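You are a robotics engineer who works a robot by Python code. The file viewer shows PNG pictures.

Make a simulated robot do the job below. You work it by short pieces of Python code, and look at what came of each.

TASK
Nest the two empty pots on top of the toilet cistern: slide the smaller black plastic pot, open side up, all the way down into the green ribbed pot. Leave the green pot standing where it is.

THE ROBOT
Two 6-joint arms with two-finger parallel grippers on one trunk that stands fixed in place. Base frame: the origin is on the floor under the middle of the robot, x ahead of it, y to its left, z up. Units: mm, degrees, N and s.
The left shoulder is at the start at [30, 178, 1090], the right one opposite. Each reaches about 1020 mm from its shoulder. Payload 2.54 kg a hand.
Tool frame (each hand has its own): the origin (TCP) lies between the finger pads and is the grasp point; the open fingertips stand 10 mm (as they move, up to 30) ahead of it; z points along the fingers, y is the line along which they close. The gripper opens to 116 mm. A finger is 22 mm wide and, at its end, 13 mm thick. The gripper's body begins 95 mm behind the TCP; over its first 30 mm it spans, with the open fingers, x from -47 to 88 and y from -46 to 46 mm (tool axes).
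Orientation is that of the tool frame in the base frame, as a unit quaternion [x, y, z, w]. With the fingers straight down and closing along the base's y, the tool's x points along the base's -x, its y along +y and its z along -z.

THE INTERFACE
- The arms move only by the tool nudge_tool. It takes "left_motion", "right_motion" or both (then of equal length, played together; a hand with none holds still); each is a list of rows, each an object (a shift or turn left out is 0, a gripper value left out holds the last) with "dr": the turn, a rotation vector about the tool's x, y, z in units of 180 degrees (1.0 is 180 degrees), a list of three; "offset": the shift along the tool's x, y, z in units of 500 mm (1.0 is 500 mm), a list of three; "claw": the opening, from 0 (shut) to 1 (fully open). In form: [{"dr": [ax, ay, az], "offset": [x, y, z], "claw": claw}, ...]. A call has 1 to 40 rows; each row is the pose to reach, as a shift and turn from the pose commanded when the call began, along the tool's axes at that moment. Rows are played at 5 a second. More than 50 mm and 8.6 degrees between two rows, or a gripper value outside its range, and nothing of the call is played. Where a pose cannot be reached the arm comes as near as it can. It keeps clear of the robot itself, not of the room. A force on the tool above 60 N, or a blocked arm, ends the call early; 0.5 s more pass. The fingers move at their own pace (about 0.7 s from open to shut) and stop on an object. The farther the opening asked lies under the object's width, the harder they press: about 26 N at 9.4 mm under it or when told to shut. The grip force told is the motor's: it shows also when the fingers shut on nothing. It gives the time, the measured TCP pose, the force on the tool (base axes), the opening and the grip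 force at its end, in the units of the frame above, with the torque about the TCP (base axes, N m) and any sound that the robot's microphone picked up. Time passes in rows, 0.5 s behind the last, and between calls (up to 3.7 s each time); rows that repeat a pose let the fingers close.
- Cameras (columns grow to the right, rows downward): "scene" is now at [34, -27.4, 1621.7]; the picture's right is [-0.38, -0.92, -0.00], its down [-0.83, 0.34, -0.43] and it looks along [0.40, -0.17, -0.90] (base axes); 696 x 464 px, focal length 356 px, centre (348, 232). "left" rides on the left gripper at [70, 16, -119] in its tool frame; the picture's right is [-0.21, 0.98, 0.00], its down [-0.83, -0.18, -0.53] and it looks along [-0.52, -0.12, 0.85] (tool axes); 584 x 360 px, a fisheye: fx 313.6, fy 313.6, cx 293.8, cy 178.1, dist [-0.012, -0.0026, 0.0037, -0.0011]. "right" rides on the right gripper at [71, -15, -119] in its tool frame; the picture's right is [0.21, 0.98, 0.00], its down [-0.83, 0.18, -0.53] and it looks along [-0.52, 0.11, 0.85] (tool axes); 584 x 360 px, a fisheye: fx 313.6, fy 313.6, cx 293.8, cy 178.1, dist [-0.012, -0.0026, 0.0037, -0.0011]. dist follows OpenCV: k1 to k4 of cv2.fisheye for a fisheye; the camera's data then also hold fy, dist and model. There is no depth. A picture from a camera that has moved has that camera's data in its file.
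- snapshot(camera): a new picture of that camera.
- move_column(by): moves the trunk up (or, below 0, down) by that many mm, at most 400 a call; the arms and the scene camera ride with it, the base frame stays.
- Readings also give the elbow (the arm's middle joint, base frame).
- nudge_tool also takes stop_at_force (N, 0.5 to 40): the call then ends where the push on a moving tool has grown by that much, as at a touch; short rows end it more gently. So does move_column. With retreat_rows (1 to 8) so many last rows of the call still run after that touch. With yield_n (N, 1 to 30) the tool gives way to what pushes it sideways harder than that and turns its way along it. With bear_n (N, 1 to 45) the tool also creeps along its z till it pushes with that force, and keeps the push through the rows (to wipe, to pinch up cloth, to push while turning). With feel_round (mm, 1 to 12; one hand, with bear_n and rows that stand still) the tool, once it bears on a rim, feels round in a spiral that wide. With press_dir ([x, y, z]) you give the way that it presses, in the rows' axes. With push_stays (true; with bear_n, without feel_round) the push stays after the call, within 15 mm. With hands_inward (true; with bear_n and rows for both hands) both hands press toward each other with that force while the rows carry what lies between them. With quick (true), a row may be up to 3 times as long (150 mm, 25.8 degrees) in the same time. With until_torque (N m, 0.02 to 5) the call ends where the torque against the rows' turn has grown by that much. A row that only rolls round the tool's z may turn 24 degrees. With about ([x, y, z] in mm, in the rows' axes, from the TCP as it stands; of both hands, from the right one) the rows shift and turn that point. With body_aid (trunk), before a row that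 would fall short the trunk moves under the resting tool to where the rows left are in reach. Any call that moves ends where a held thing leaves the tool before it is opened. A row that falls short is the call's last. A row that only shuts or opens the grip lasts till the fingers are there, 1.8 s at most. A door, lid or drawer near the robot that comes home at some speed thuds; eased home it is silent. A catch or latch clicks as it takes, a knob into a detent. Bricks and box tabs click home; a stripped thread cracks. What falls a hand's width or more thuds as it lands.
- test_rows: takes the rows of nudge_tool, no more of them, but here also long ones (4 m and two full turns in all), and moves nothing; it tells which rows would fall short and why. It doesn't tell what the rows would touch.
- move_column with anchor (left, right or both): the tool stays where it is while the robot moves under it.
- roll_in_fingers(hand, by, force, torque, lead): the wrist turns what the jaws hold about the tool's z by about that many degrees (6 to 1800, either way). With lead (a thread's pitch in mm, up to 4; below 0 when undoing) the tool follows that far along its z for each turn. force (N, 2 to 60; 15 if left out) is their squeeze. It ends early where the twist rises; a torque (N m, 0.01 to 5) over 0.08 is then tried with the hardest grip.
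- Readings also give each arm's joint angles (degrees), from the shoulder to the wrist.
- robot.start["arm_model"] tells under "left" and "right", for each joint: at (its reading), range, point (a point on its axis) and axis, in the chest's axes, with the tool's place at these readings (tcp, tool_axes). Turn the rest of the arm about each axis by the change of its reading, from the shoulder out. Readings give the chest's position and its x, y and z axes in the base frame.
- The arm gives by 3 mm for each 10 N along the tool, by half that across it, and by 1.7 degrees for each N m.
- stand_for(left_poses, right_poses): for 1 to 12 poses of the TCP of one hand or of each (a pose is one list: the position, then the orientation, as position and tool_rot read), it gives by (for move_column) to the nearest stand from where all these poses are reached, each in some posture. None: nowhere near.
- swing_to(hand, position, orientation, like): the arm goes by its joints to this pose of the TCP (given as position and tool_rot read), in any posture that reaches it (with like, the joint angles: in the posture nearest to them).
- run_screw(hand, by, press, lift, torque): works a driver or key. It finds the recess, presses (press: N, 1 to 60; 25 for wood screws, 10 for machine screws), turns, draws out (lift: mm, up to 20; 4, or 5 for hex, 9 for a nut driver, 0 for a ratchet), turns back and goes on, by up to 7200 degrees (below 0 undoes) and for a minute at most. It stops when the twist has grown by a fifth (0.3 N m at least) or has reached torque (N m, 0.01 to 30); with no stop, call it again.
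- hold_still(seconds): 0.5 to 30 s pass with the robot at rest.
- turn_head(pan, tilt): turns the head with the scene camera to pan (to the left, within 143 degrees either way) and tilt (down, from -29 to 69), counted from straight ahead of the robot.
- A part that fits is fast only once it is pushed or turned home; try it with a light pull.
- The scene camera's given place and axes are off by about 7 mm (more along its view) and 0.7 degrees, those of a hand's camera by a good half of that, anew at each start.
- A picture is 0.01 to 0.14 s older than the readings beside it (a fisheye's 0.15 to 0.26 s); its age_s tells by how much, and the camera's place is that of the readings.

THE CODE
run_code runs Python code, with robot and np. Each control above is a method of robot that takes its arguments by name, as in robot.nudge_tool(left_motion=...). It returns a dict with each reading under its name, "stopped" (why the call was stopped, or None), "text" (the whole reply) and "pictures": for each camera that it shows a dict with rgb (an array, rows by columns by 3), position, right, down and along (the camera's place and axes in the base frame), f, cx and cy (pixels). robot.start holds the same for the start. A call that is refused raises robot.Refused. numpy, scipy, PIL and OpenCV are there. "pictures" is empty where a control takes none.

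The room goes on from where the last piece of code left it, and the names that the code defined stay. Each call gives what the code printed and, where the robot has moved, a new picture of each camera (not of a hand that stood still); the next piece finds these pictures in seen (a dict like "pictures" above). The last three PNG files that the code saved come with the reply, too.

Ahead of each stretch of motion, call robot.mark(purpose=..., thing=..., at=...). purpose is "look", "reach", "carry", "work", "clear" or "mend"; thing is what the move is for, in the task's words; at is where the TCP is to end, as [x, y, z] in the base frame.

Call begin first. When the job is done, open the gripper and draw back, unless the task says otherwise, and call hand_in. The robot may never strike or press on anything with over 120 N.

Request:
begin()

```text
The code runs in /workdir/runs/start0.
t: 0.0
left_position: [450.1, -81.9, 1027.8]
left_tool_rot: [0.0, 1.0, 0.001, 0.001]
left_ft_force: [-0.5, -0.9, 0.3]
left_wrist_torque: [-0.02, 0.04, 0.02]
left_grip_width: 115.8
left_grasp_force: 0.0
left_joint angles: [-31.7, 17.0, 0.0, 118.1, 0.0, 89.9, 31.7]
left_elbow: [115.6, 125.5, 1427.6]
right_position: [383.9, -483.7, 1016.4]
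right_tool_rot: [0.0, 1.0, 0.001, -0.001]
right_ft_force: [-0.5, -0.9, -0.1]
right_wrist_torque: [-0.01, -0.02, 0.0]
right_grip_width: 115.9
right_grasp_force: 0.0
right_joint angles: [40.7, 13.9, 0.0, 121.3, 0.0, 89.9, -40.7]
right_elbow: [93.7, -234.2, 1435.5]
trunk travel left (down, up): [-138.0, 402.0]
chest position: [1.9, -1.7, 1088.6]
chest axes: [[1.0, -0.0002, -0.0022], [0.0002, 1.0, 0.0015], [0.0022, -0.0015, 1.0]]
head pan, tilt: [-22.5, 64.1]
at 0 s; pictures: scene, right, left
```

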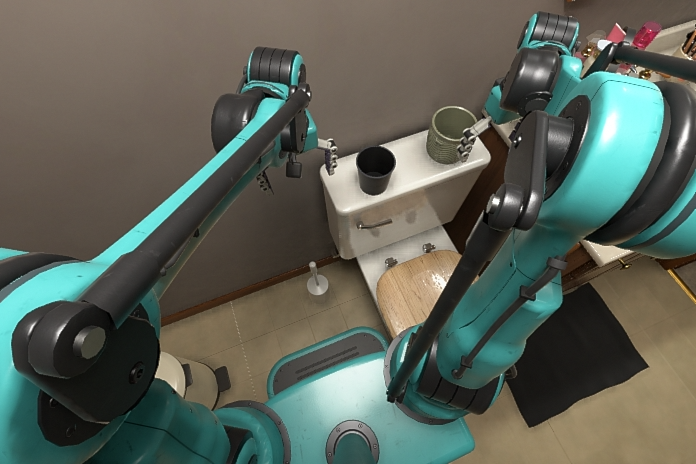

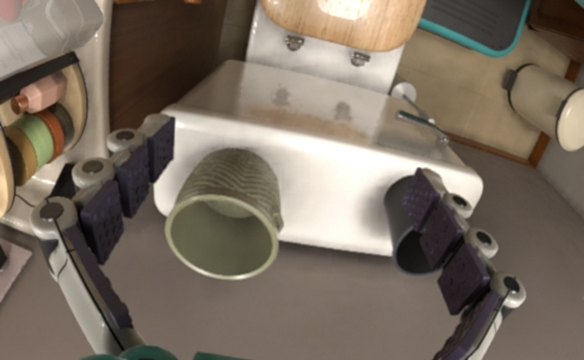

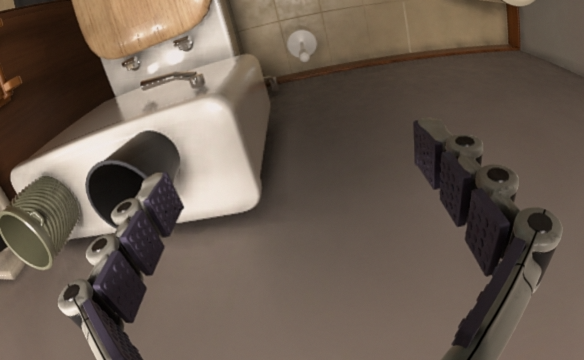

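```python
from PIL import Image
import cv2
P=robot.start['pictures']
for k,v in P.items():
    print(k,{a:(b if a!='rgb' else b.shape) for a,b in v.items()})
print(robot.start['arm_model'])
def crop(p,box,s,name):
    im=Image.fromarray(p['rgb']).crop(box); im=im.resize((im.width*s,im.height*s),Image.BICUBIC); im.save(name)
crop(P['scene'],(310,90,510,230),6,'a.png')
crop(P['right'],(140,120,490,300),4,'b.png')
crop(P['left'],(0,100,280,290),4,'c.png')
```

```text
scene {'position': array([  34. ,  -27.4, 1621.7]), 'right': array([-3.825e-01, -9.240e-01, -5.000e-04]), 'down': array([-0.8322,  0.3448, -0.4343]), 'along': array([ 0.4015, -0.1657, -0.9008]), 'f': 356.0, 'cx': 348.0, 'cy': 232.0, 'age_s': 0.019, 'rgb': (464, 696, 3)}
right {'position': array([ 313.5, -497.4, 1136.3]), 'right': array([-2.150e-01,  9.766e-01,  3.000e-04]), 'down': array([0.8265, 0.1818, 0.5328]), 'along': array([ 0.5203,  0.1147, -0.8462]), 'f': 313.6, 'cx': 293.8, 'cy': 178.1, 'fy': 313.6, 'dist': array([-0.012 , -0.0026,  0.0037, -0.0011]), 'model': 'fisheye', 'age_s': 0.177, 'rgb': (360, 584, 3)}
left {'position': array([ 380.5,  -66.3, 1147.6]), 'right': array([0.2144, 0.9767, 0.0024]), 'down': array([ 0.8268, -0.1829,  0.532 ]), 'along': array([ 0.5201, -0.1121, -0.8467]), 'f': 313.6, 'cx': 293.8, 'cy': 178.1, 'fy': 313.6, 'dist': array([-0.012 , -0.0026,  0.0037, -0.0011]), 'model': 'fisheye', 'age_s': 0.227, 'rgb': (360, 584, 3)}
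{'left': {'at': [-31.74, 16.96, 0.0, 118.05, -0.02, 89.92, 31.72], 'range': [[-129.0, 129.0], [-52.0, 84.0], [0.0, 0.0], [28.0, 167.0], [-164.0, 164.0], [-115.0, 115.0], [-172.0, 172.0]], 'point': [[27.9, 179.5, -162.6], [27.6, 179.7, 1.1], [53.7, 163.6, 102.7], [114.5, 126.0, 339.6], [359.9, -25.8, 186.9], [444.9, -78.4, 187.1], [445.1, -78.5, 122.1]], 'axis': [[-0.0022, 0.0015, 1.0], [0.0, 0.0, 0.0], [0.0, 0.0, 0.0], [0.0, 0.0, 0.0], [-0.8505, 0.526, -0.0026], [0.526, 0.8505, 0.0003], [-0.0036, 0.0018, 1.0]], 'slides': [False, False, False, False, False, False, False], 'tcp': [445.8, -78.8, -57.9], 'tool_axes': [[-1.0, 0.0002, -0.0036], [0.0002, 1.0, -0.0018], [0.0036, -0.0018, -1.0]]}, 'right': {'at': [40.73, 13.91, 0.0, 121.29, 0.02, 89.93, -40.72], 'range': [[-129.0, 129.0], [-52.0, 84.0], [0.0, 0.0], [28.0, 167.0], [-164.0, 164.0], [-115.0, 115.0], [-172.0, 172.0]], 'point': [[27.9, -176.8, -162.1], [27.6, -176.5, 1.6], [46.7, -193.0, 104.7], [91.2, -231.5, 345.1], [302.9, -413.8, 176.3], [378.7, -479.0, 176.5], [378.9, -479.1, 111.5]], 'axis': [[0.0022, -0.0015, -1.0], [0.0, 0.0, 0.0], [0.0, 0.0, 0.0], [0.0, 0.0, 0.0], [0.7577, -0.6526, 0.0026], [0.6526, 0.7577, 0.0007], [0.0034, -0.002, -1.0]], 'slides': [False, False, False, False, False, False, False], 'tcp': [379.6, -479.5, -68.5], 'tool_axes': [[-1.0, 0.0002, -0.0034], [0.0002, 1.0, -0.002], [0.0034, -0.002, -1.0]]}}
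at 0 s; pictures: a.png, b.png, c.png
```

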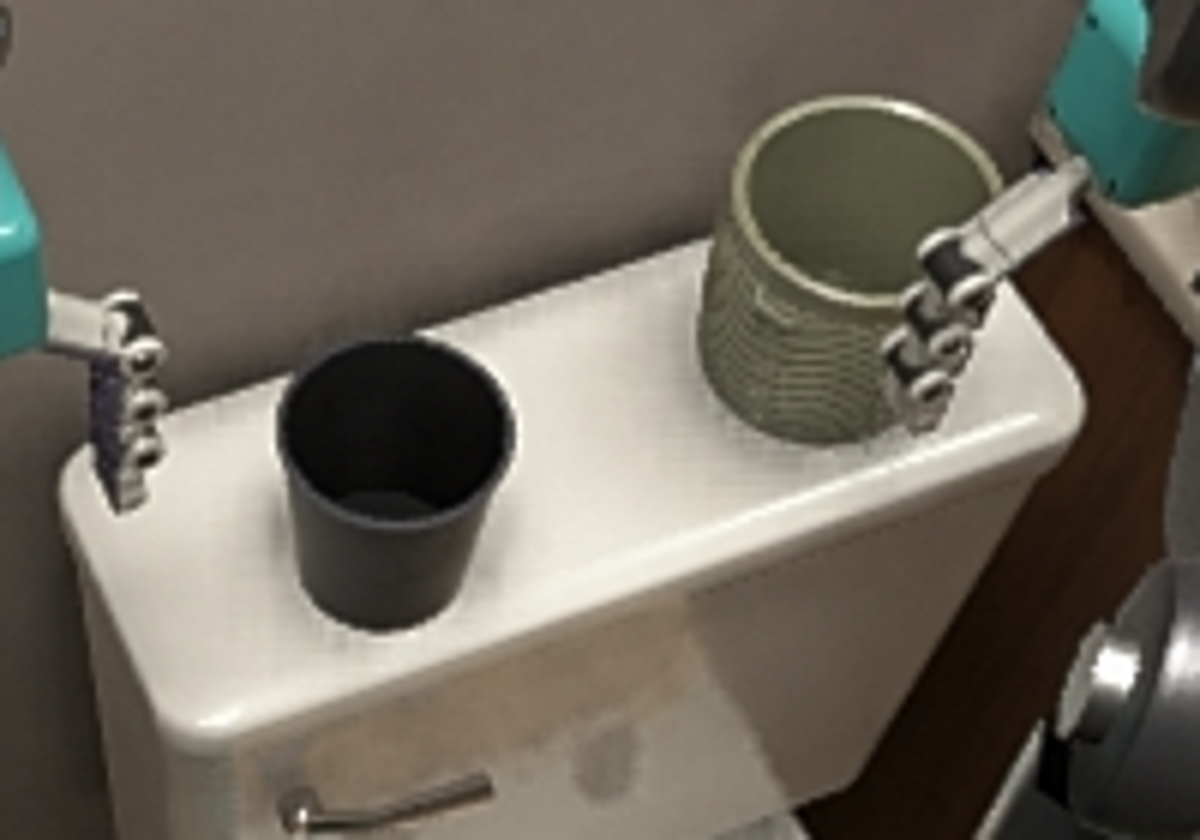

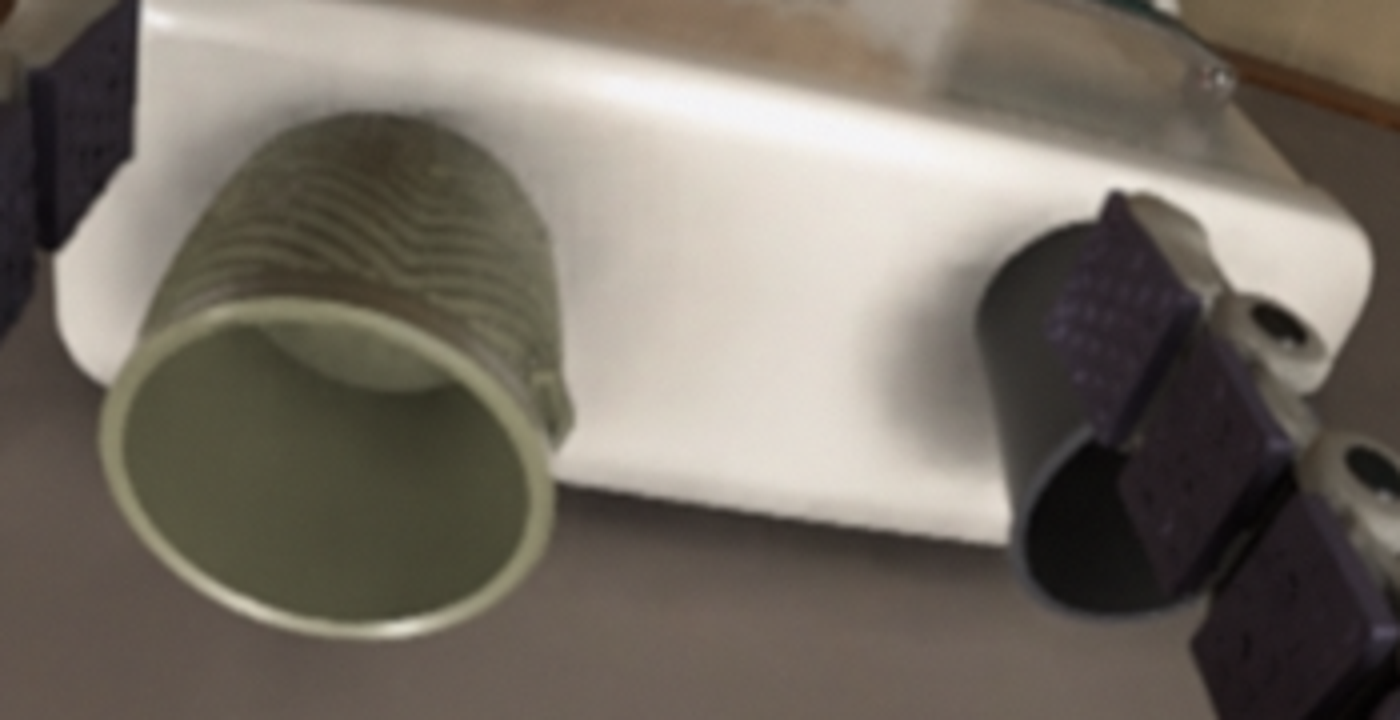

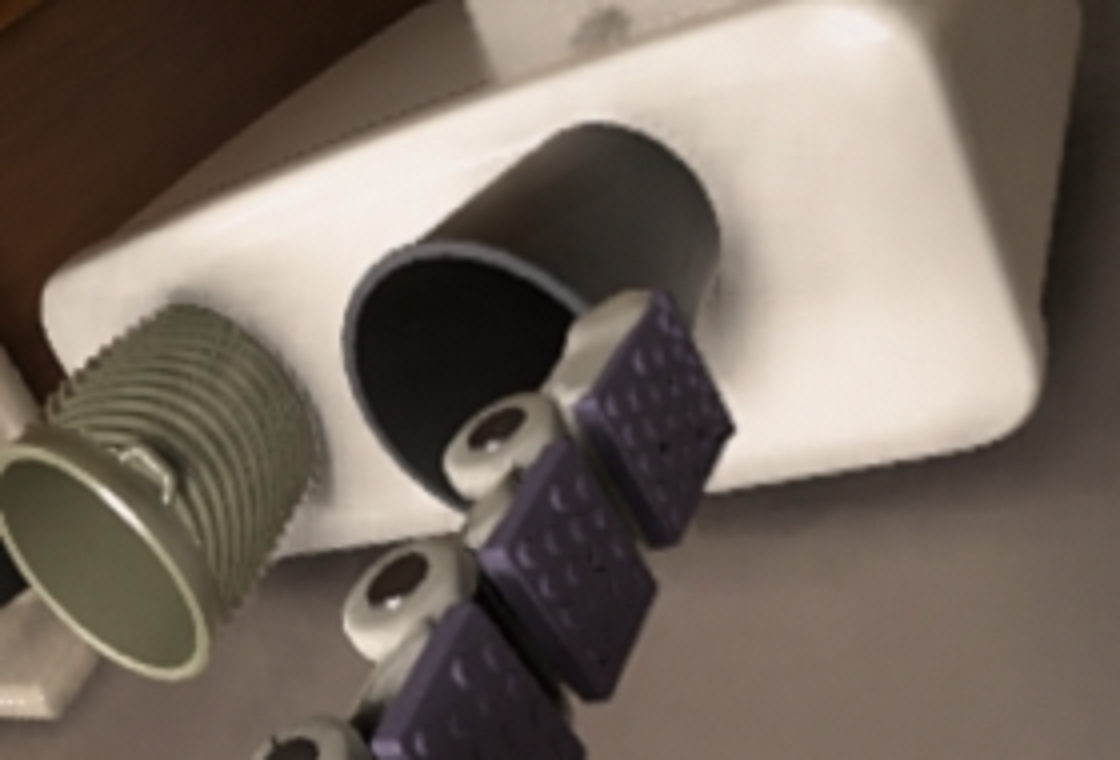

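```python
from scipy.optimize import least_squares
from scipy.spatial.transform import Rotation as Rot
def ray(p,u,v):
    x=(u-p['cx'])/p['f']; y=(v-p['cy'])/p.get('fy',p['f'])
    if p.get('model')=='fisheye':
        td=np.hypot(x,y); th=td; k=p['dist']
        for _ in range(20):
            th=td/(1+k[0]*th**2+k[1]*th**4+k[2]*th**6+k[3]*th**8)
        s=np.sin(th)/max(td,1e-9); d=np.array([x*s,y*s,np.cos(th)])
    else: d=np.array([x,y,1.])
    d=d[0]*np.array(p['right'])+d[1]*np.array(p['down'])+d[2]*np.array(p['along'])
    return np.array(p['position'],float),d/np.linalg.norm(d)
def proj(p,X):
    X=np.atleast_2d(X)-np.array(p['position'])
    x=X@np.array(p['right']);y=X@np.array(p['down']);z=X@np.array(p['along'])
    if p.get('model')=='fisheye':
        r=np.hypot(x,y);th=np.arctan2(r,z);k=p['dist']
        td=th*(1+k[0]*th**2+k[1]*th**4+k[2]*th**6+k[3]*th**8)
        return np.c_[p['cx']+p['f']*td*x/r,p['cy']+p['fy']*td*y/r]
    return np.c_[p['cx']+p['f']*x/z,p['cy']+p['f']*y/z]
def onz(p,u,v,z):
    o,d=ray(p,u,v); return o+d*(z-o[2])/d[2]
def uncrop(pts,o,s): return np.array(pts)/s+np.array(o)
def circ(c,n=360):
    t=np.linspace(0,2*np.pi,n,endpoint=False)
    return np.c_[c[0]+c[3]*np.cos(t),c[1]+c[3]*np.sin(t),np.full(n,c[2])]
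def fitc(obs,c0,fixz=None):
    def res(c):
        c=c.copy()
        if fixz is not None: c[2]=fixz
        out=[]
        for p,pts in obs:
            for u,v in pts:
                X=onz(p,u,v,c[2]); d=X[:2]-c[:2]; n=np.linalg.norm(d)
                Y=np.r_[c[:2]+d/n*c[3],c[2]]
                out.append(np.sign(n-c[3])*np.linalg.norm(proj(p,Y)[0]-[u,v]))
        return out
    r=least_squares(res,np.array(c0,float)); return r.x.round(1),np.round(r.fun,1)
S=lambda pts:(P['scene'],uncrop(pts,(310,90),6))
Rr=lambda pts:(P['right'],uncrop(pts,(140,120),4))
L=lambda pts:(P['left'],uncrop(pts,(0,100),4))
g=[S([(740,190),(760,140),(810,108),(860,101),(920,115),(975,155),(755,240),(800,282),(860,302)]),
   Rr([(112,440),(140,360),(220,317),(310,309),(400,330),(480,385),(540,490),(510,575),(400,628),(300,620),(200,575),(130,505)]),
   L([(15,452),(60,465),(110,497),(170,565),(202,635),(170,673),(100,648),(40,590),(5,530)])]
b=[S([(283,430),(305,378),(360,343),(410,339),(470,362),(508,425),(490,480),(440,518),(390,525),(330,505),(297,470)]),
   Rr([(1020,540),(1035,480),(1080,435),(1040,592),(1110,617),(1170,607)]),
   L([(350,340),(368,280),(420,250),(470,248),(530,272),(575,303),(362,400),(400,460),(445,502)])]
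print('green rim',fitc(g,[450,-550,900,55]))
print('black rim',fitc(b,[450,-300,900,45]))
for i,j in((0,1),(0,2),(1,2)):
    print(i,j,fitc([g[i],g[j]],[450,-550,900,55])[0],fitc([b[i],b[j]],[450,-300,900,45])[0])
gb=[S([(700,345),(715,390),(760,425),(820,443),(870,437)]),Rr([(250,160),(300,122),(370,110),(440,122),(500,165),(540,215)]),L([(190,303),(240,325),(290,375),(318,440),(315,480)])]
bb=[S([(300,575),(325,610),(380,630),(430,618),(458,590)]),Rr([(977,315),(995,270),(1040,235),(1085,221)]),L([(560,132),(600,121),(650,137),(695,180),(718,235),(712,280)])]
print('green base',fitc(gb,[450,-550,800,55]))
print('black base',fitc(bb,[450,-300,800,35]))
```

```text
green rim (array([ 542. , -523.9,  912.7,   55.5]), array([-4.8, -4.5, -2. , -0.2,  1.4,  3.4, -2.7, -0.2,  1.6, -0.9,  0.4,
        0.4,  1.1,  1.6,  0.6,  1. ,  0.5,  0.1, -1. , -1.7, -1. , -3.7,
       -2.8, -0.4,  1. ,  3.5,  3.6,  2.3,  0.2, -1.7]))
black rim (array([ 515.8, -291.6,  899.6,   45.8]), array([-3.3, -3.6, -1.3,  0.3,  2.3,  4.1,  3.8,  3.1,  1.9, -0.2, -2.3,
       -1.5, -0.1, -0.5, -0.1,  1.5,  1.4, -2.4, -2.3, -1.5,  0.2,  1. ,
        2.2, -1. ,  0.5,  2.4]))
0 1 [ 526.1 -521.4  927.    52.1] [ 504.7 -296.1  909.6   47.1]
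0 2 [ 550.1 -537.   905.1   56.1] [ 527.1 -307.7  879.6   49.2]
1 2 [ 543.7 -523.5  911.6   56.1] [ 517.9 -289.4  899.4   46.6]
green base (array([-20411658. ,  -4910827.1, -11358055.5,  27219059.5]), array([ 12.3,   4.2,  -3.8,  -9.5, -10.8,   4.8,  -5.9, -10.2,  -8.1,
         2.3,  14.6, -15.8, -12.7,  -1.2,  15.7,  27. ]))
black base (array([ 515.6, -274.5,  501.8,  195. ]), array([-0.8, -6.5, -8.3, -3.8,  2.3,  9.3, -0.5, -4.5, -2. ,  8.9, -0.8,
       -7.7, -6.7,  2.3, 13.1]))
at 0 s; pictures: none, as the robot has not moved
```

```python
def adj(p,e):
    q=dict(p); R0=np.array([p['right'],p['down'],p['along']]).T
    R=R0@Rot.from_rotvec(np.radians(e[3:6])).as_matrix()
    q['position']=np.array(p['position'])+R0@e[:3]; q['right'],q['down'],q['along']=R.T
    return q
def cres(p,pts,c):
    out=[]
    C=proj(p,circ(c,720)); cen=C.mean(0)
    for uv in pts:
        i=np.argmin(((C-uv)**2).sum(1)); t=C[(i+1)%720]-C[i-1]; n=np.array([t[1],-t[0]]);n/=np.linalg.norm(n)
        if n@(C[i]-cen)<0:n=-n
        out.append((uv-C[i])@n)
    return out
names=['scene','right','left']
def res(x):
    gx,gy,gz,gr,bx,by,bz,br,z0,gr0,br0=x[:11]; out=[]
    for i,n in enumerate(names):
        e=x[11+6*i:17+6*i]; p=adj(P[n],e)
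        out+=list(np.array(cres(p,g[i][1],[gx,gy,gz,gr])+cres(p,b[i][1],[bx,by,bz,br]))/0.4)
        out+=list(np.array(cres(p,gb[i][1],[gx,gy,z0+3,gr0])+cres(p,bb[i][1],[bx,by,z0,br0]))/0.7)
        s=(4.5,0.45) if i==0 else (2.5,0.25)
        out+=list(e[:3]/s[0])+list(e[3:]/s[1])
    return np.array(out)
r=least_squares(res,np.r_[542,-524,912,55,516,-292,900,46,800,50,35,np.zeros(18)],diff_step=None,x_scale=1.0)
sd=np.sqrt(np.diag(np.linalg.inv(r.jac.T@r.jac)))
print(r.x[:11].round(1),sd[:11].round(1),r.x[11:].reshape(3,6).round(2),np.sqrt((r.fun**2).mean()))
X0=r.x.copy()
def overlay(p,circles,box,s,name):
    im=np.array(Image.fromarray(p['rgb']).crop(box).resize(((box[2]-box[0])*s,(box[3]-box[1])*s),Image.BICUBIC))
    for c in circles:
        for u,v in (proj(p,circ(c,90))-np.array(box[:2]))*s: cv2.circle(im,(int(u),int(v)),1,(255,0,0),-1)
    Image.fromarray(im).save(name)
gx,gy,gz,gr,bx,by,bz,br,z0,gr0,br0=r.x[:11]
cs=[[gx,gy,gz,gr],[bx,by,bz,br],[gx,gy,z0+3,gr0],[bx,by,z0,br0]]
overlay(adj(P['scene'],r.x[11:17]),cs,(310,90,510,230),6,'a.png')
overlay(adj(P['right'],r.x[17:23]),cs,(140,120,490,300),4,'b.png')
overlay(adj(P['left'],r.x[23:29]),cs,(0,100,280,290),4,'c.png')
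```

```text
[ 543.4 -522.6  911.6   55.9  515.6 -288.3  900.1   47.4  803.3   53.3
   38.1] [2.6 2.6 2.7 0.4 2.3 1.9 2.7 0.4 3.3 0.8 0.6] [[-1.02 -2.29 -3.16 -0.1  -0.66 -0.55]
 [ 0.82  1.16 -0.31  0.04 -0.09 -0.18]
 [-1.37 -1.65  1.39  0.08 -0.2   0.31]] 0.7518368477477305
at 0 s; pictures: a.png, b.png, c.png
```

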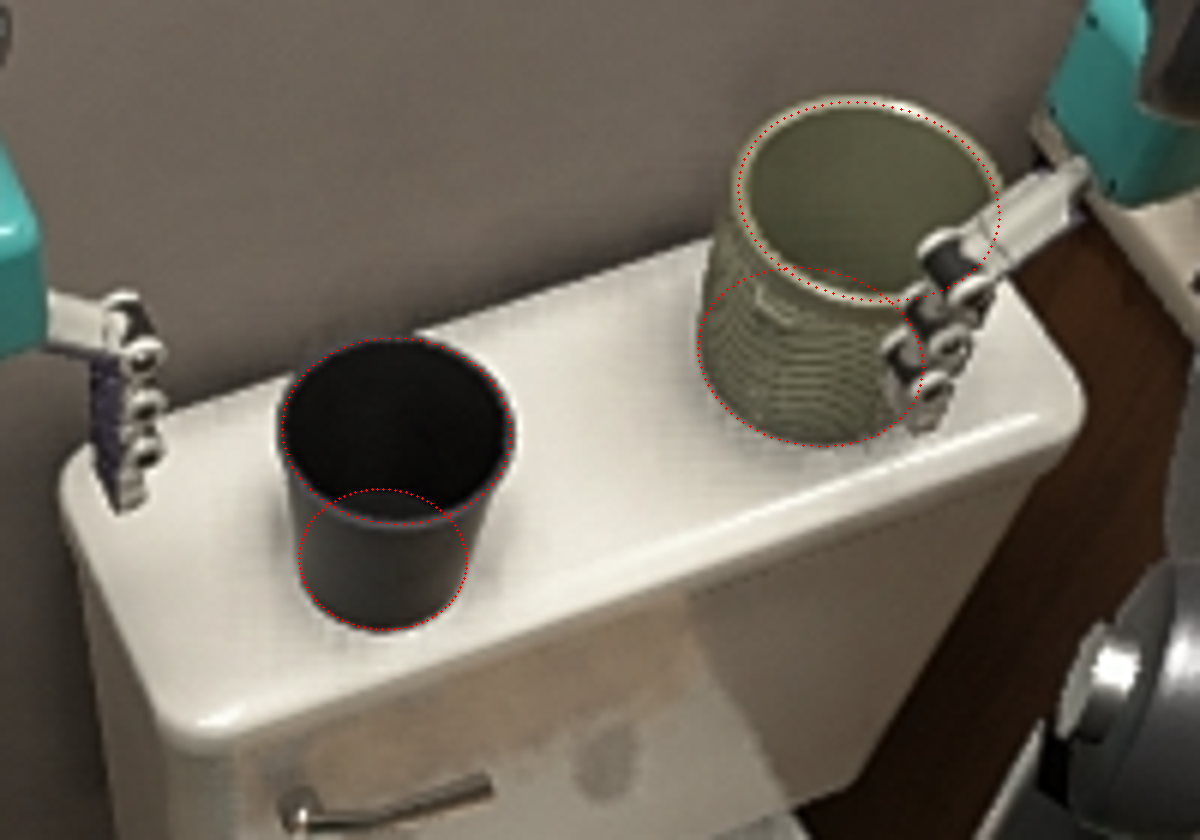

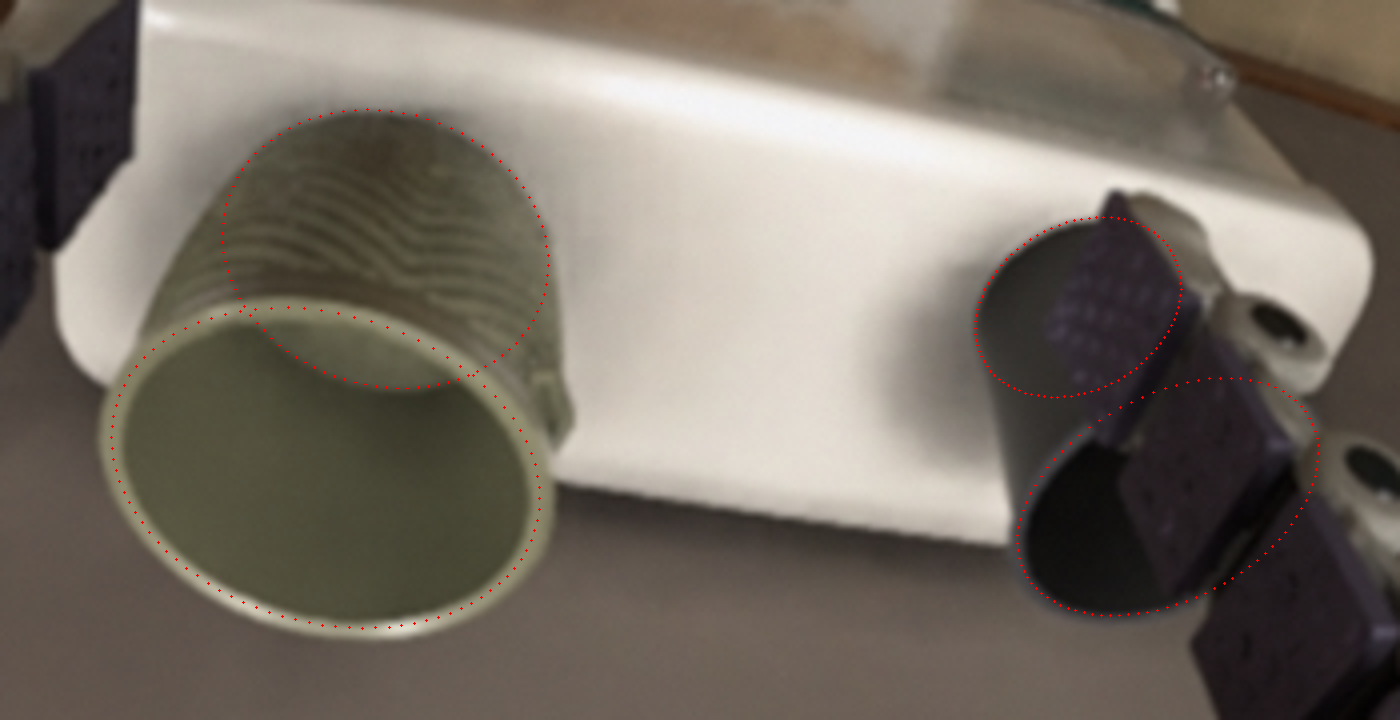

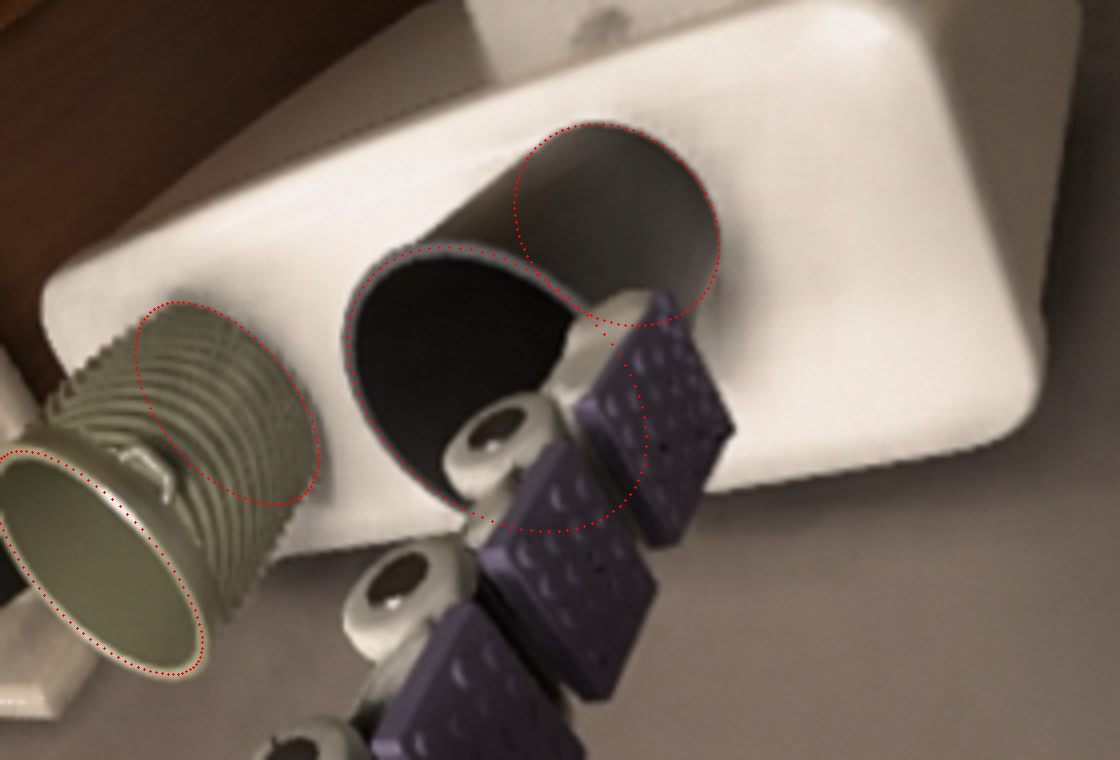

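```python
pS,pR,pL=[adj(P[n],X0[11+6*i:17+6*i]) for i,n in enumerate(names)]
print('cistern back edge',[onz(pR,*uv,800).round() for uv in uncrop([(570,484),(1000,546)],(140,120),4)])
print('wall foot',[onz(pS,*uv,0).round() for uv in [(165,325),(335,263)]])
print('green inner',fitc([(pR,uncrop([(124,440),(150,368),(220,327),(310,320),(400,343),(470,392),(528,490),(500,568),(400,618),(300,610),(205,566),(140,500)],(140,120),4))],[543,-522,911,53],fixz=911)[0])
for zf in (806,810,814,818):
    pts=[onz(pR,*uv,zf) for uv in uncrop([(265,333),(300,362),(350,385),(400,391),(445,384)],(140,120),4)]
    print(zf,[round(np.hypot(p[0]-gx,p[1]-gy),1) for p in pts])
cmd={'p':np.array(robot.start['right_position'],float),'R':Rot.from_quat(robot.start['right_tool_rot'])}
Rdown=Rot.from_quat([0,1,0,0])
def mkrows(pts,claws=None,Rg=None):
    rows=[];n=len(pts)
    rv=(cmd['R'].inv()*Rg).as_rotvec() if Rg is not None else np.zeros(3)
    for i,p in enumerate(pts):
        row={'offset':list(map(float,cmd['R'].inv().apply(np.array(p)-cmd['p'])/500)),'dr':list(map(float,rv*(i+1)/n/np.pi))}
        if claws is not None: row['claw']=float(claws[i])
        rows.append(row)
    return rows
def ease(n):
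    t=np.arange(1,n+1)/n; return 0.5-0.5*np.cos(np.pi*t)
def bez(ctrl,n):
    ctrl=np.array(ctrl,float); ts=np.linspace(0,1,400); Q=np.repeat(ctrl[None],400,0)
    while Q.shape[1]>1: Q=Q[:,:-1]*(1-ts)[:,None,None]+Q[:,1:]*ts[:,None,None]
    Q=Q[:,0]; s=np.r_[0,np.cumsum(np.linalg.norm(np.diff(Q,axis=0),axis=1))]
    return np.array([[np.interp(e*s[-1],s,Q[:,k]) for k in range(3)] for e in ease(n)])
def go(pts,claws=None,Rg=None,**kw):
    r=robot.nudge_tool(right_motion=mkrows(pts,claws,Rg),**kw)
    if r['stopped'] is None:
        cmd['p']=np.array(pts[-1],float)
        if Rg is not None: cmd['R']=Rg
    else:
        cmd['p']=np.array(r['right_position'],float); cmd['R']=Rot.from_quat(r['right_tool_rot'])
    print(r['text']); return r
print(robot.test_rows(right_motion=mkrows([[bx,by,950],[bx,by,903],[bx,by,1040],[gx,gy,1040],[gx,gy,925]]))['text'])
```

```text
cistern back edge [array([ 632., -444.,  800.]), array([ 633., -268.,  800.])]
wall foot [array([640., 634.,   0.]), array([ 632., -185.,    0.])]
green inner [ 543.4 -522.7  911.    52.6]
806 [np.float64(53.9), np.float64(54.5), np.float64(55.2), np.float64(54.8), np.float64(53.8)]
810 [np.float64(51.0), np.float64(51.2), np.float64(51.8), np.float64(51.5), np.float64(51.0)]
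814 [np.float64(48.2), np.float64(47.9), np.float64(48.3), np.float64(48.2), np.float64(48.2)]
818 [np.float64(45.5), np.float64(44.7), np.float64(44.9), np.float64(45.0), np.float64(45.4)]
every row is in reach
at 0 s; pictures: scene
```

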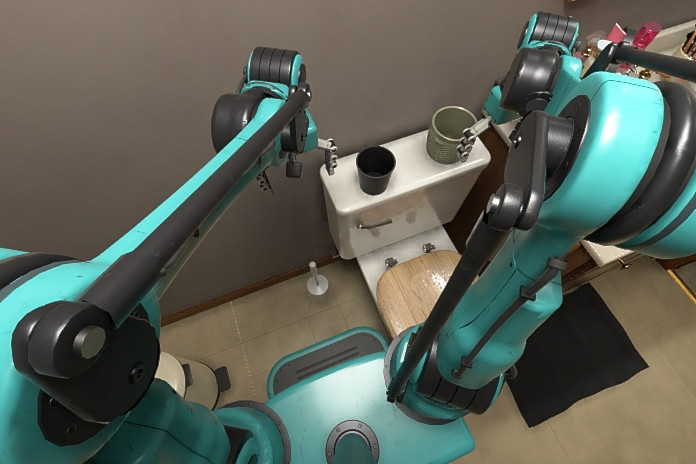

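```python
tgt=[bx,by,940]
robot.mark(purpose='reach',thing='black plastic pot',at=[float(v) for v in tgt])
r1=go(bez([cmd['p'],[bx-15,by-20,1010],tgt],11),Rg=Rdown)
```

```text
t: 3.4
left_position: [449.7, -81.9, 1027.6]
left_tool_rot: [0.0, 1.0, 0.001, 0.0]
left_ft_force: [0.3, 0.5, 0.6]
left_wrist_torque: [0.0, -0.04, 0.0]
left_grip_width: 115.8
left_grasp_force: 0.0
left_joint angles: [-31.9, 16.9, 0.0, 118.1, -0.1, 90.0, 31.8]
left_elbow: [115.6, 125.5, 1427.6]
right_position: [514.7, -285.7, 941.9]
right_tool_rot: [0.0, 1.0, 0.001, -0.001]
right_ft_force: [-0.8, -0.3, 0.1]
right_wrist_torque: [0.01, 0.0, 0.03]
right_grip_width: 115.9
right_grasp_force: 0.0
right_joint angles: [12.4, 25.7, 0.0, 132.4, 0.1, 90.0, -12.4]
right_elbow: [180.0, -210.6, 1408.4]
right joints allow a turn about the tool's z of: [180.0, -160.0]
trunk travel left (down, up): [-138.0, 402.0]
chest position: [2.4, -1.2, 1088.6]
chest axes: [[1.0, 0.0, -0.0026], [0.0, 1.0, 0.001], [0.0026, -0.001, 1.0]]
head pan, tilt: [-22.5, 64.1]
at 3 s; pictures: scene, right
```

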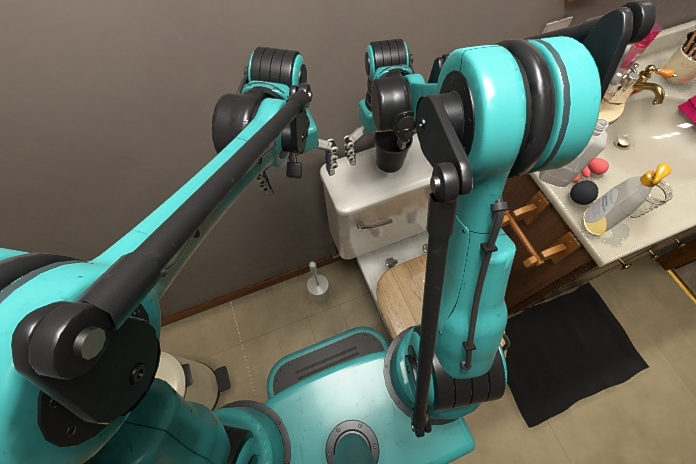

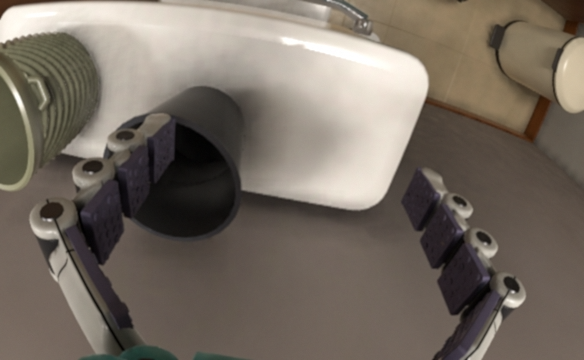

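```python
Q={}
for n in names:
    s=robot.snapshot(camera=n); Q[n]=s['pictures'][n]
print(s['text'])
for n in names: print(n,Q[n]['position'],Q[n]['along'])
crop(Q['scene'],(310,90,510,230),6,'a.png')
def cropg(p,box,s,name,gam=0.6):
    a=(255*(p['rgb']/255.)**gam).astype(np.uint8)
    im=Image.fromarray(a).crop(box); im=im.resize((im.width*s,im.height*s),Image.BICUBIC); im.save(name)
cropg(Q['right'],(0,20,280,260),4,'b.png')
cropg(Q['left'],(0,100,280,290),4,'c.png')
```

```text
taken
scene [  34.6  -26.6 1621.7] [ 0.4011 -0.1661 -0.9008]
right [ 445.5 -300.8 1061. ] [ 0.52    0.1155 -0.8463]
left [ 380.3  -66.3 1147.5] [ 0.5192 -0.1112 -0.8474]
at 3 s; pictures: a.png, b.png, c.png
```

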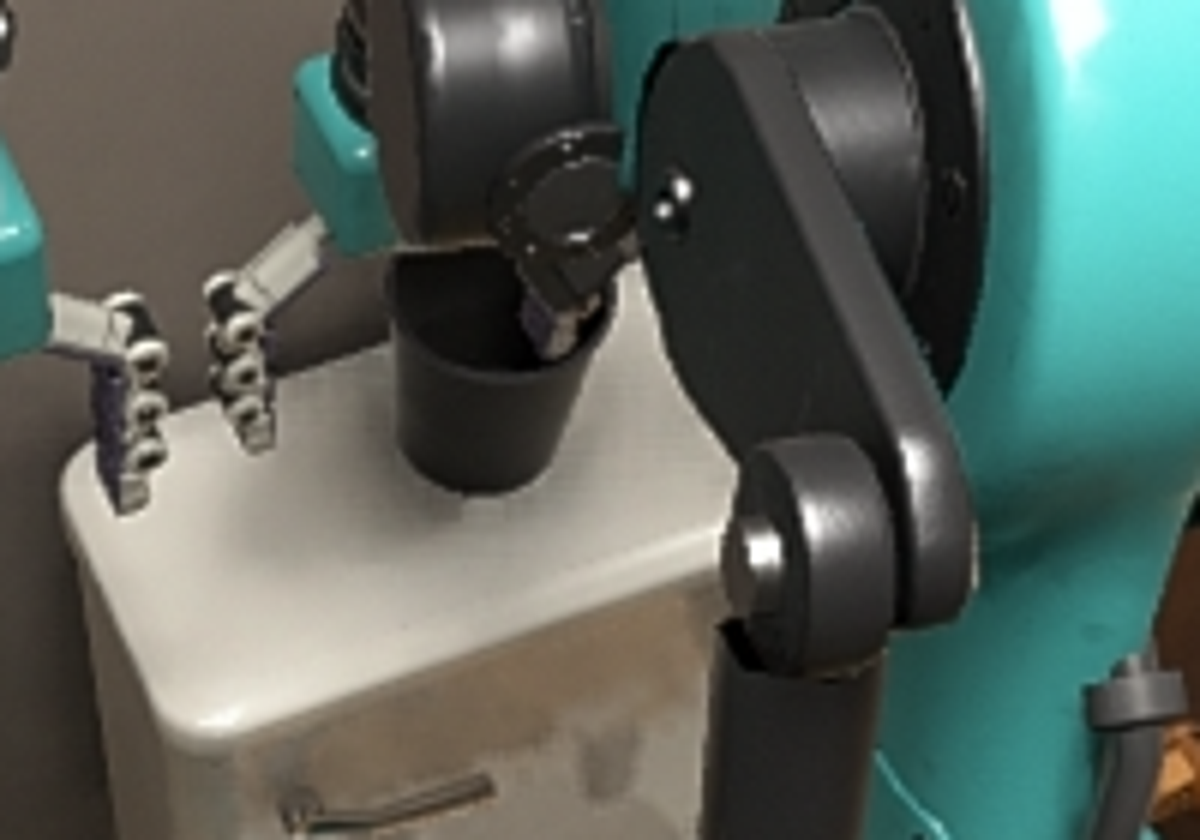

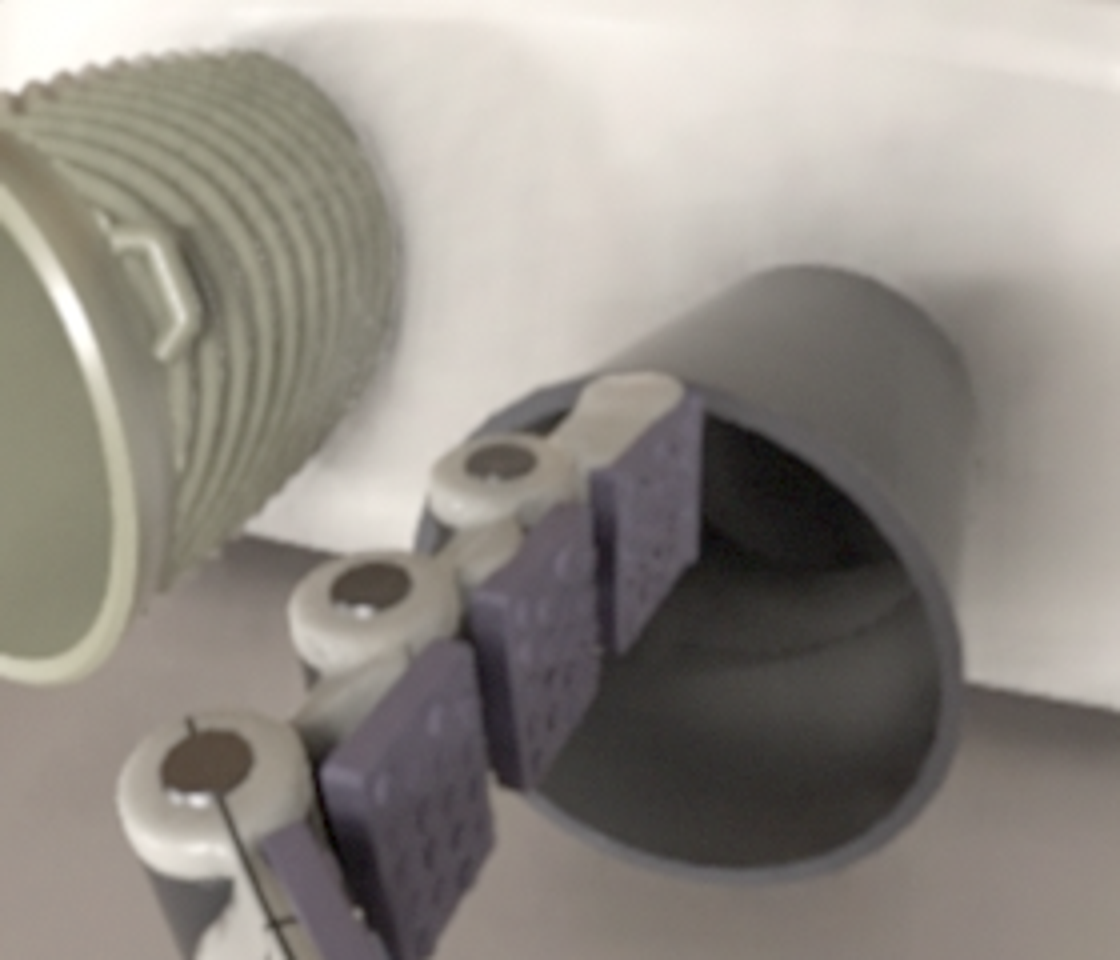

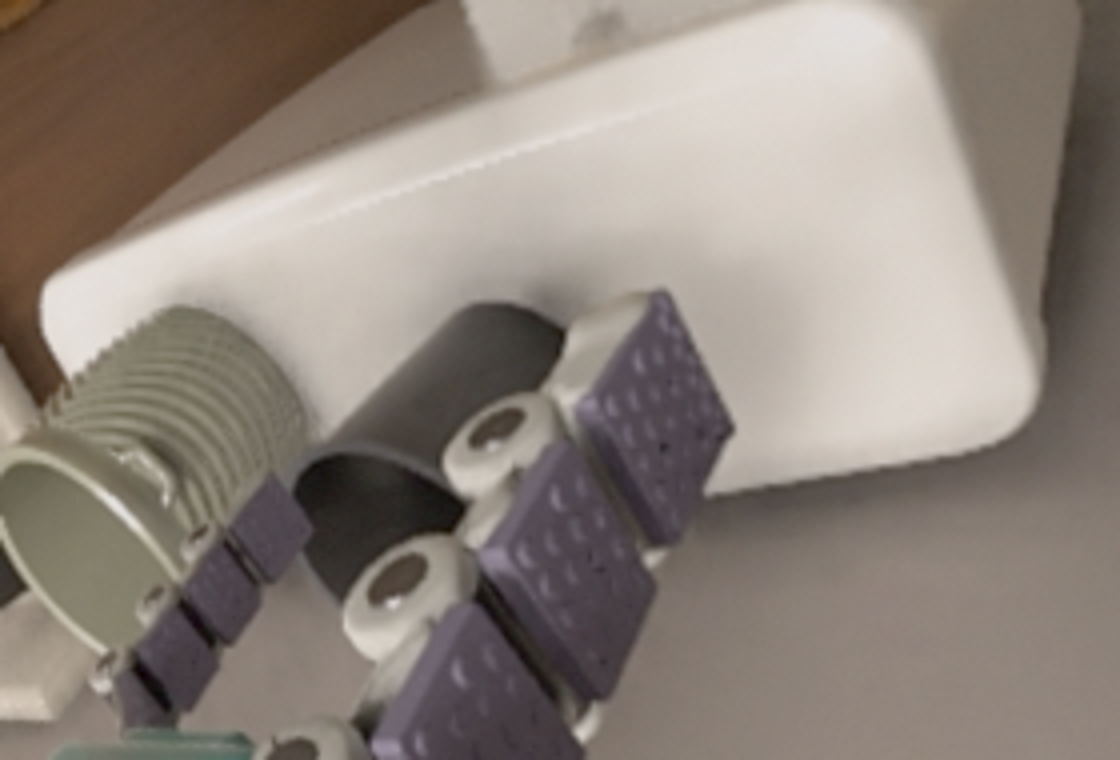

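```python
uS=lambda p:uncrop(p,(310,90),6); uR=lambda p:uncrop(p,(0,20),4); uL=lambda p:uncrop(p,(0,100),4)
obs=[]
for i,n in enumerate(names):
    obs+=[(i,P[n],'g',g[i][1]),(i,P[n],'b',b[i][1]),(i,P[n],'g0',gb[i][1]),(i,P[n],'b0',bb[i][1])]
obs+=[(0,Q['scene'],'c',uS([(389,290),(405,335),(450,368),(500,377),(560,365),(600,330)])),
(0,Q['scene'],'c0',uS([(402,450),(430,480),(480,493),(525,482),(550,458)])),
(1,Q['right'],'c',uR([(500,420),(560,392),(720,402),(800,450),(880,525),(935,610),(950,690),(925,785),(860,850),(750,876),(650,862),(550,812)])),
(1,Q['right'],'c0',uR([(780,268),(820,263),(880,280),(935,325),(965,375)])),
(1,Q['right'],'g',uR([(10,203),(60,290),(100,400),(124,520),(115,620),(75,668),(20,670)])),
(1,Q['right'],'g0',uR([(270,57),(330,105),(380,190),(398,270)])),
(2,Q['left'],'c',uL([(305,463),(345,447),(400,458),(445,483),(320,572)])),
(2,Q['left'],'c0',uL([(470,305),(500,301),(535,312),(560,330)]))]
def circles(x):
    gx,gy,gz,gr,bx,by,bz,br,z0,gr0,br0=x[:11]; cx_,cy_=x[29:31]
    return {'g':[gx,gy,gz,gr],'b':[bx,by,bz,br],'g0':[gx,gy,z0+3,gr0],'b0':[bx,by,z0,br0],'c':[cx_,cy_,bz,br],'c0':[cx_,cy_,z0,br0]}
def res2(x):
    C=circles(x);out=[]
    for i,p,k,pts in obs:
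        out+=list(np.array(cres(adj(p,x[11+6*i:17+6*i]),pts,C[k]))/(1.2 if k=='g0' else 0.7 if '0' in k else 0.5))
    for i in range(3):
        e=x[11+6*i:17+6*i]; s=(4.5,0.45) if i==0 else (2.5,0.25)
        out+=list(e[:3]/s[0])+list(e[3:]/s[1])
    return np.array(out)
r=least_squares(res2,np.r_[X0,570,-355])
sd=np.sqrt(np.diag(np.linalg.inv(r.jac.T@r.jac)));X1=r.x.copy()
C=circles(X1)
for k in C: print(k,np.round(C[k],1))
print(sd[:11].round(1),sd[29:].round(1),X1[11:29].reshape(3,6).round(2),np.sqrt((r.fun**2).mean()))
overlay(adj(Q['right'],X1[17:23]),[C[k] for k in('g','g0','c','c0')],(0,20,280,260),4,'b.png')
# finger tips predicted in right cam
tp=np.array(r1['right_position']);tR=Rot.from_quat(r1['right_tool_rot'])
pic=r1['pictures']['right'] if 'right' in r1['pictures'] else None
print(None if pic is None else pic['position'])
tp=np.array(robot.start['right_position']);tR=Rot.from_quat(robot.start['right_tool_rot'])
pts=[[sx*11,sy*58,10] for sx in(-1,1) for sy in(-1,1)]
box=(100,90,480,260);s=4
a=(255*(Q['right']['rgb']/255.)**.6).astype(np.uint8)
im=np.array(Image.fromarray(a).crop(box).resize(((box[2]-box[0])*s,(box[3]-box[1])*s),Image.BICUBIC))
for pp,col in((P['right'],(0,255,0)),(adj(P['right'],X1[17:23]),(255,0,0))):
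    for u,v in (proj(pp,tp+tR.apply(pts))-np.array(box[:2]))*s: cv2.circle(im,(int(u),int(v)),3,col,-1)
Image.fromarray(im).save('a.png')
```

```text
g [ 545.6 -524.3  910.1   56.5]
b [ 517.8 -289.2  898.8   48. ]
g0 [ 545.6 -524.3  804.6   53.5]
b0 [ 517.8 -289.2  801.6   38.9]
c [ 570.2 -360.   898.8   48. ]
c0 [ 570.2 -360.   801.6   38.9]
[1.9 2.1 1.9 0.1 1.9 1.9 2.  0.2 2.3 0.8 0.5] [2.  2.1] [[-1.77 -1.42 -3.82  0.01 -0.63 -0.54]
 [ 0.06  0.9   1.14 -0.09 -0.3  -0.18]
 [-1.21 -1.41 -0.02 -0.09  0.02  0.37]] 0.8924350403602164
None
at 3 s; pictures: b.png, a.png
```

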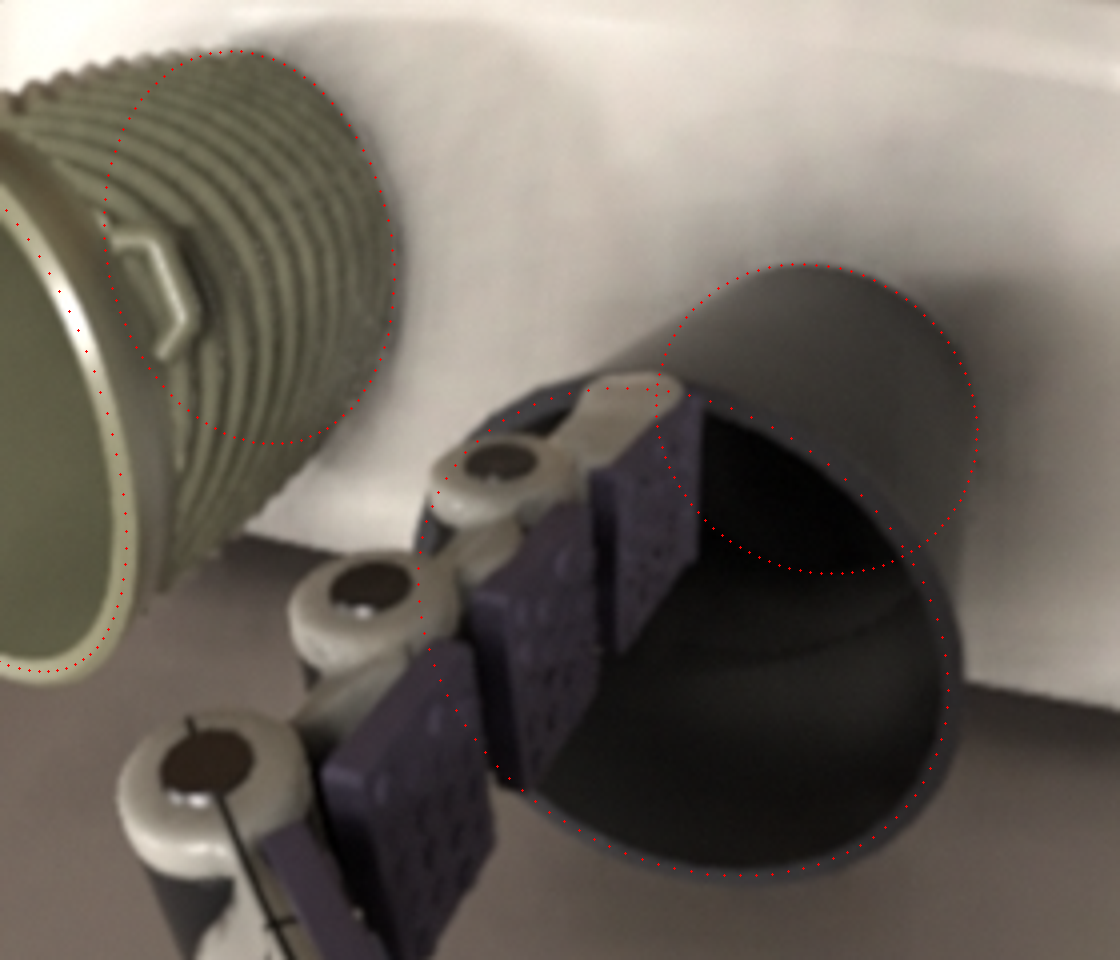

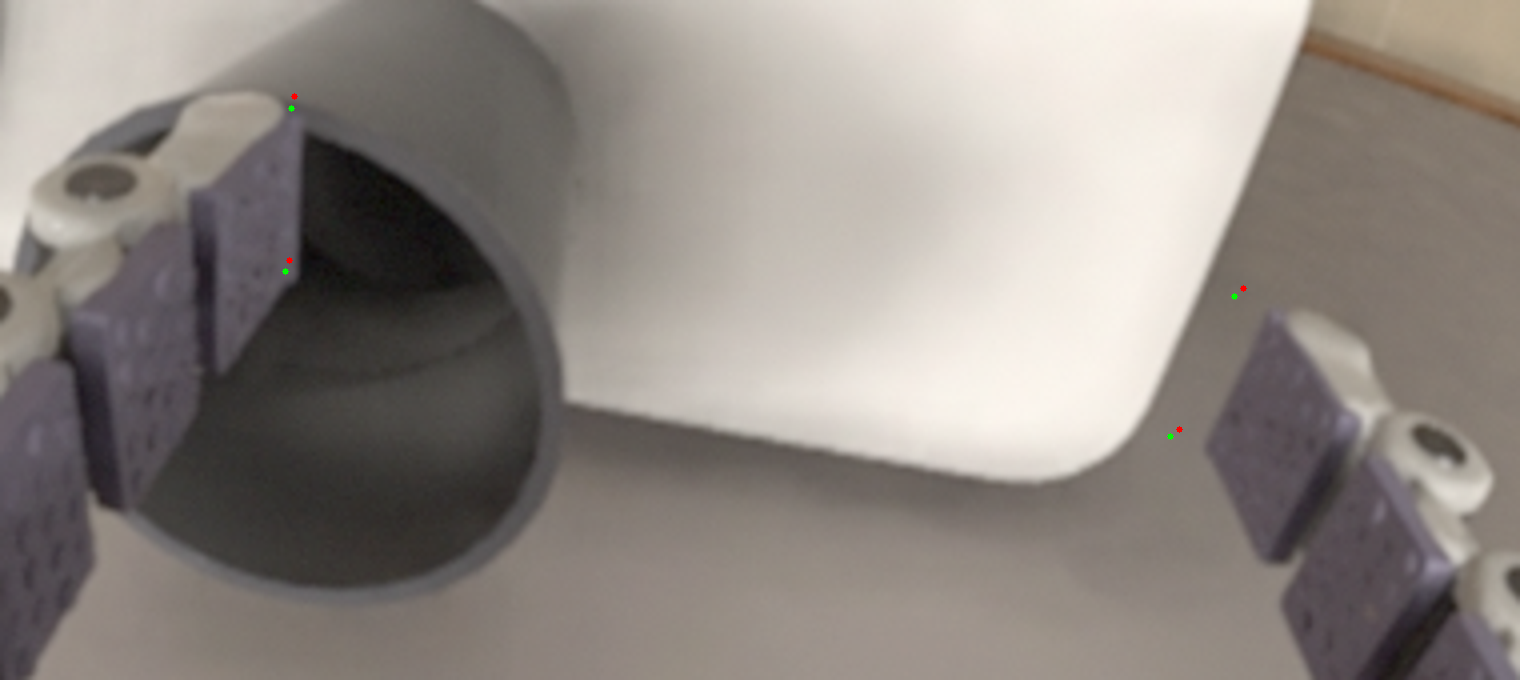

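```python
cropg(Q['left'],(120,100,480,260),4,'c.png')
cropg(Q['left'],(240,0,584,120),4,'b.png')
cropg(Q['scene'],(150,230,360,340),6,'a.png')
```

```text
at 3 s; pictures: c.png, b.png, a.png
```

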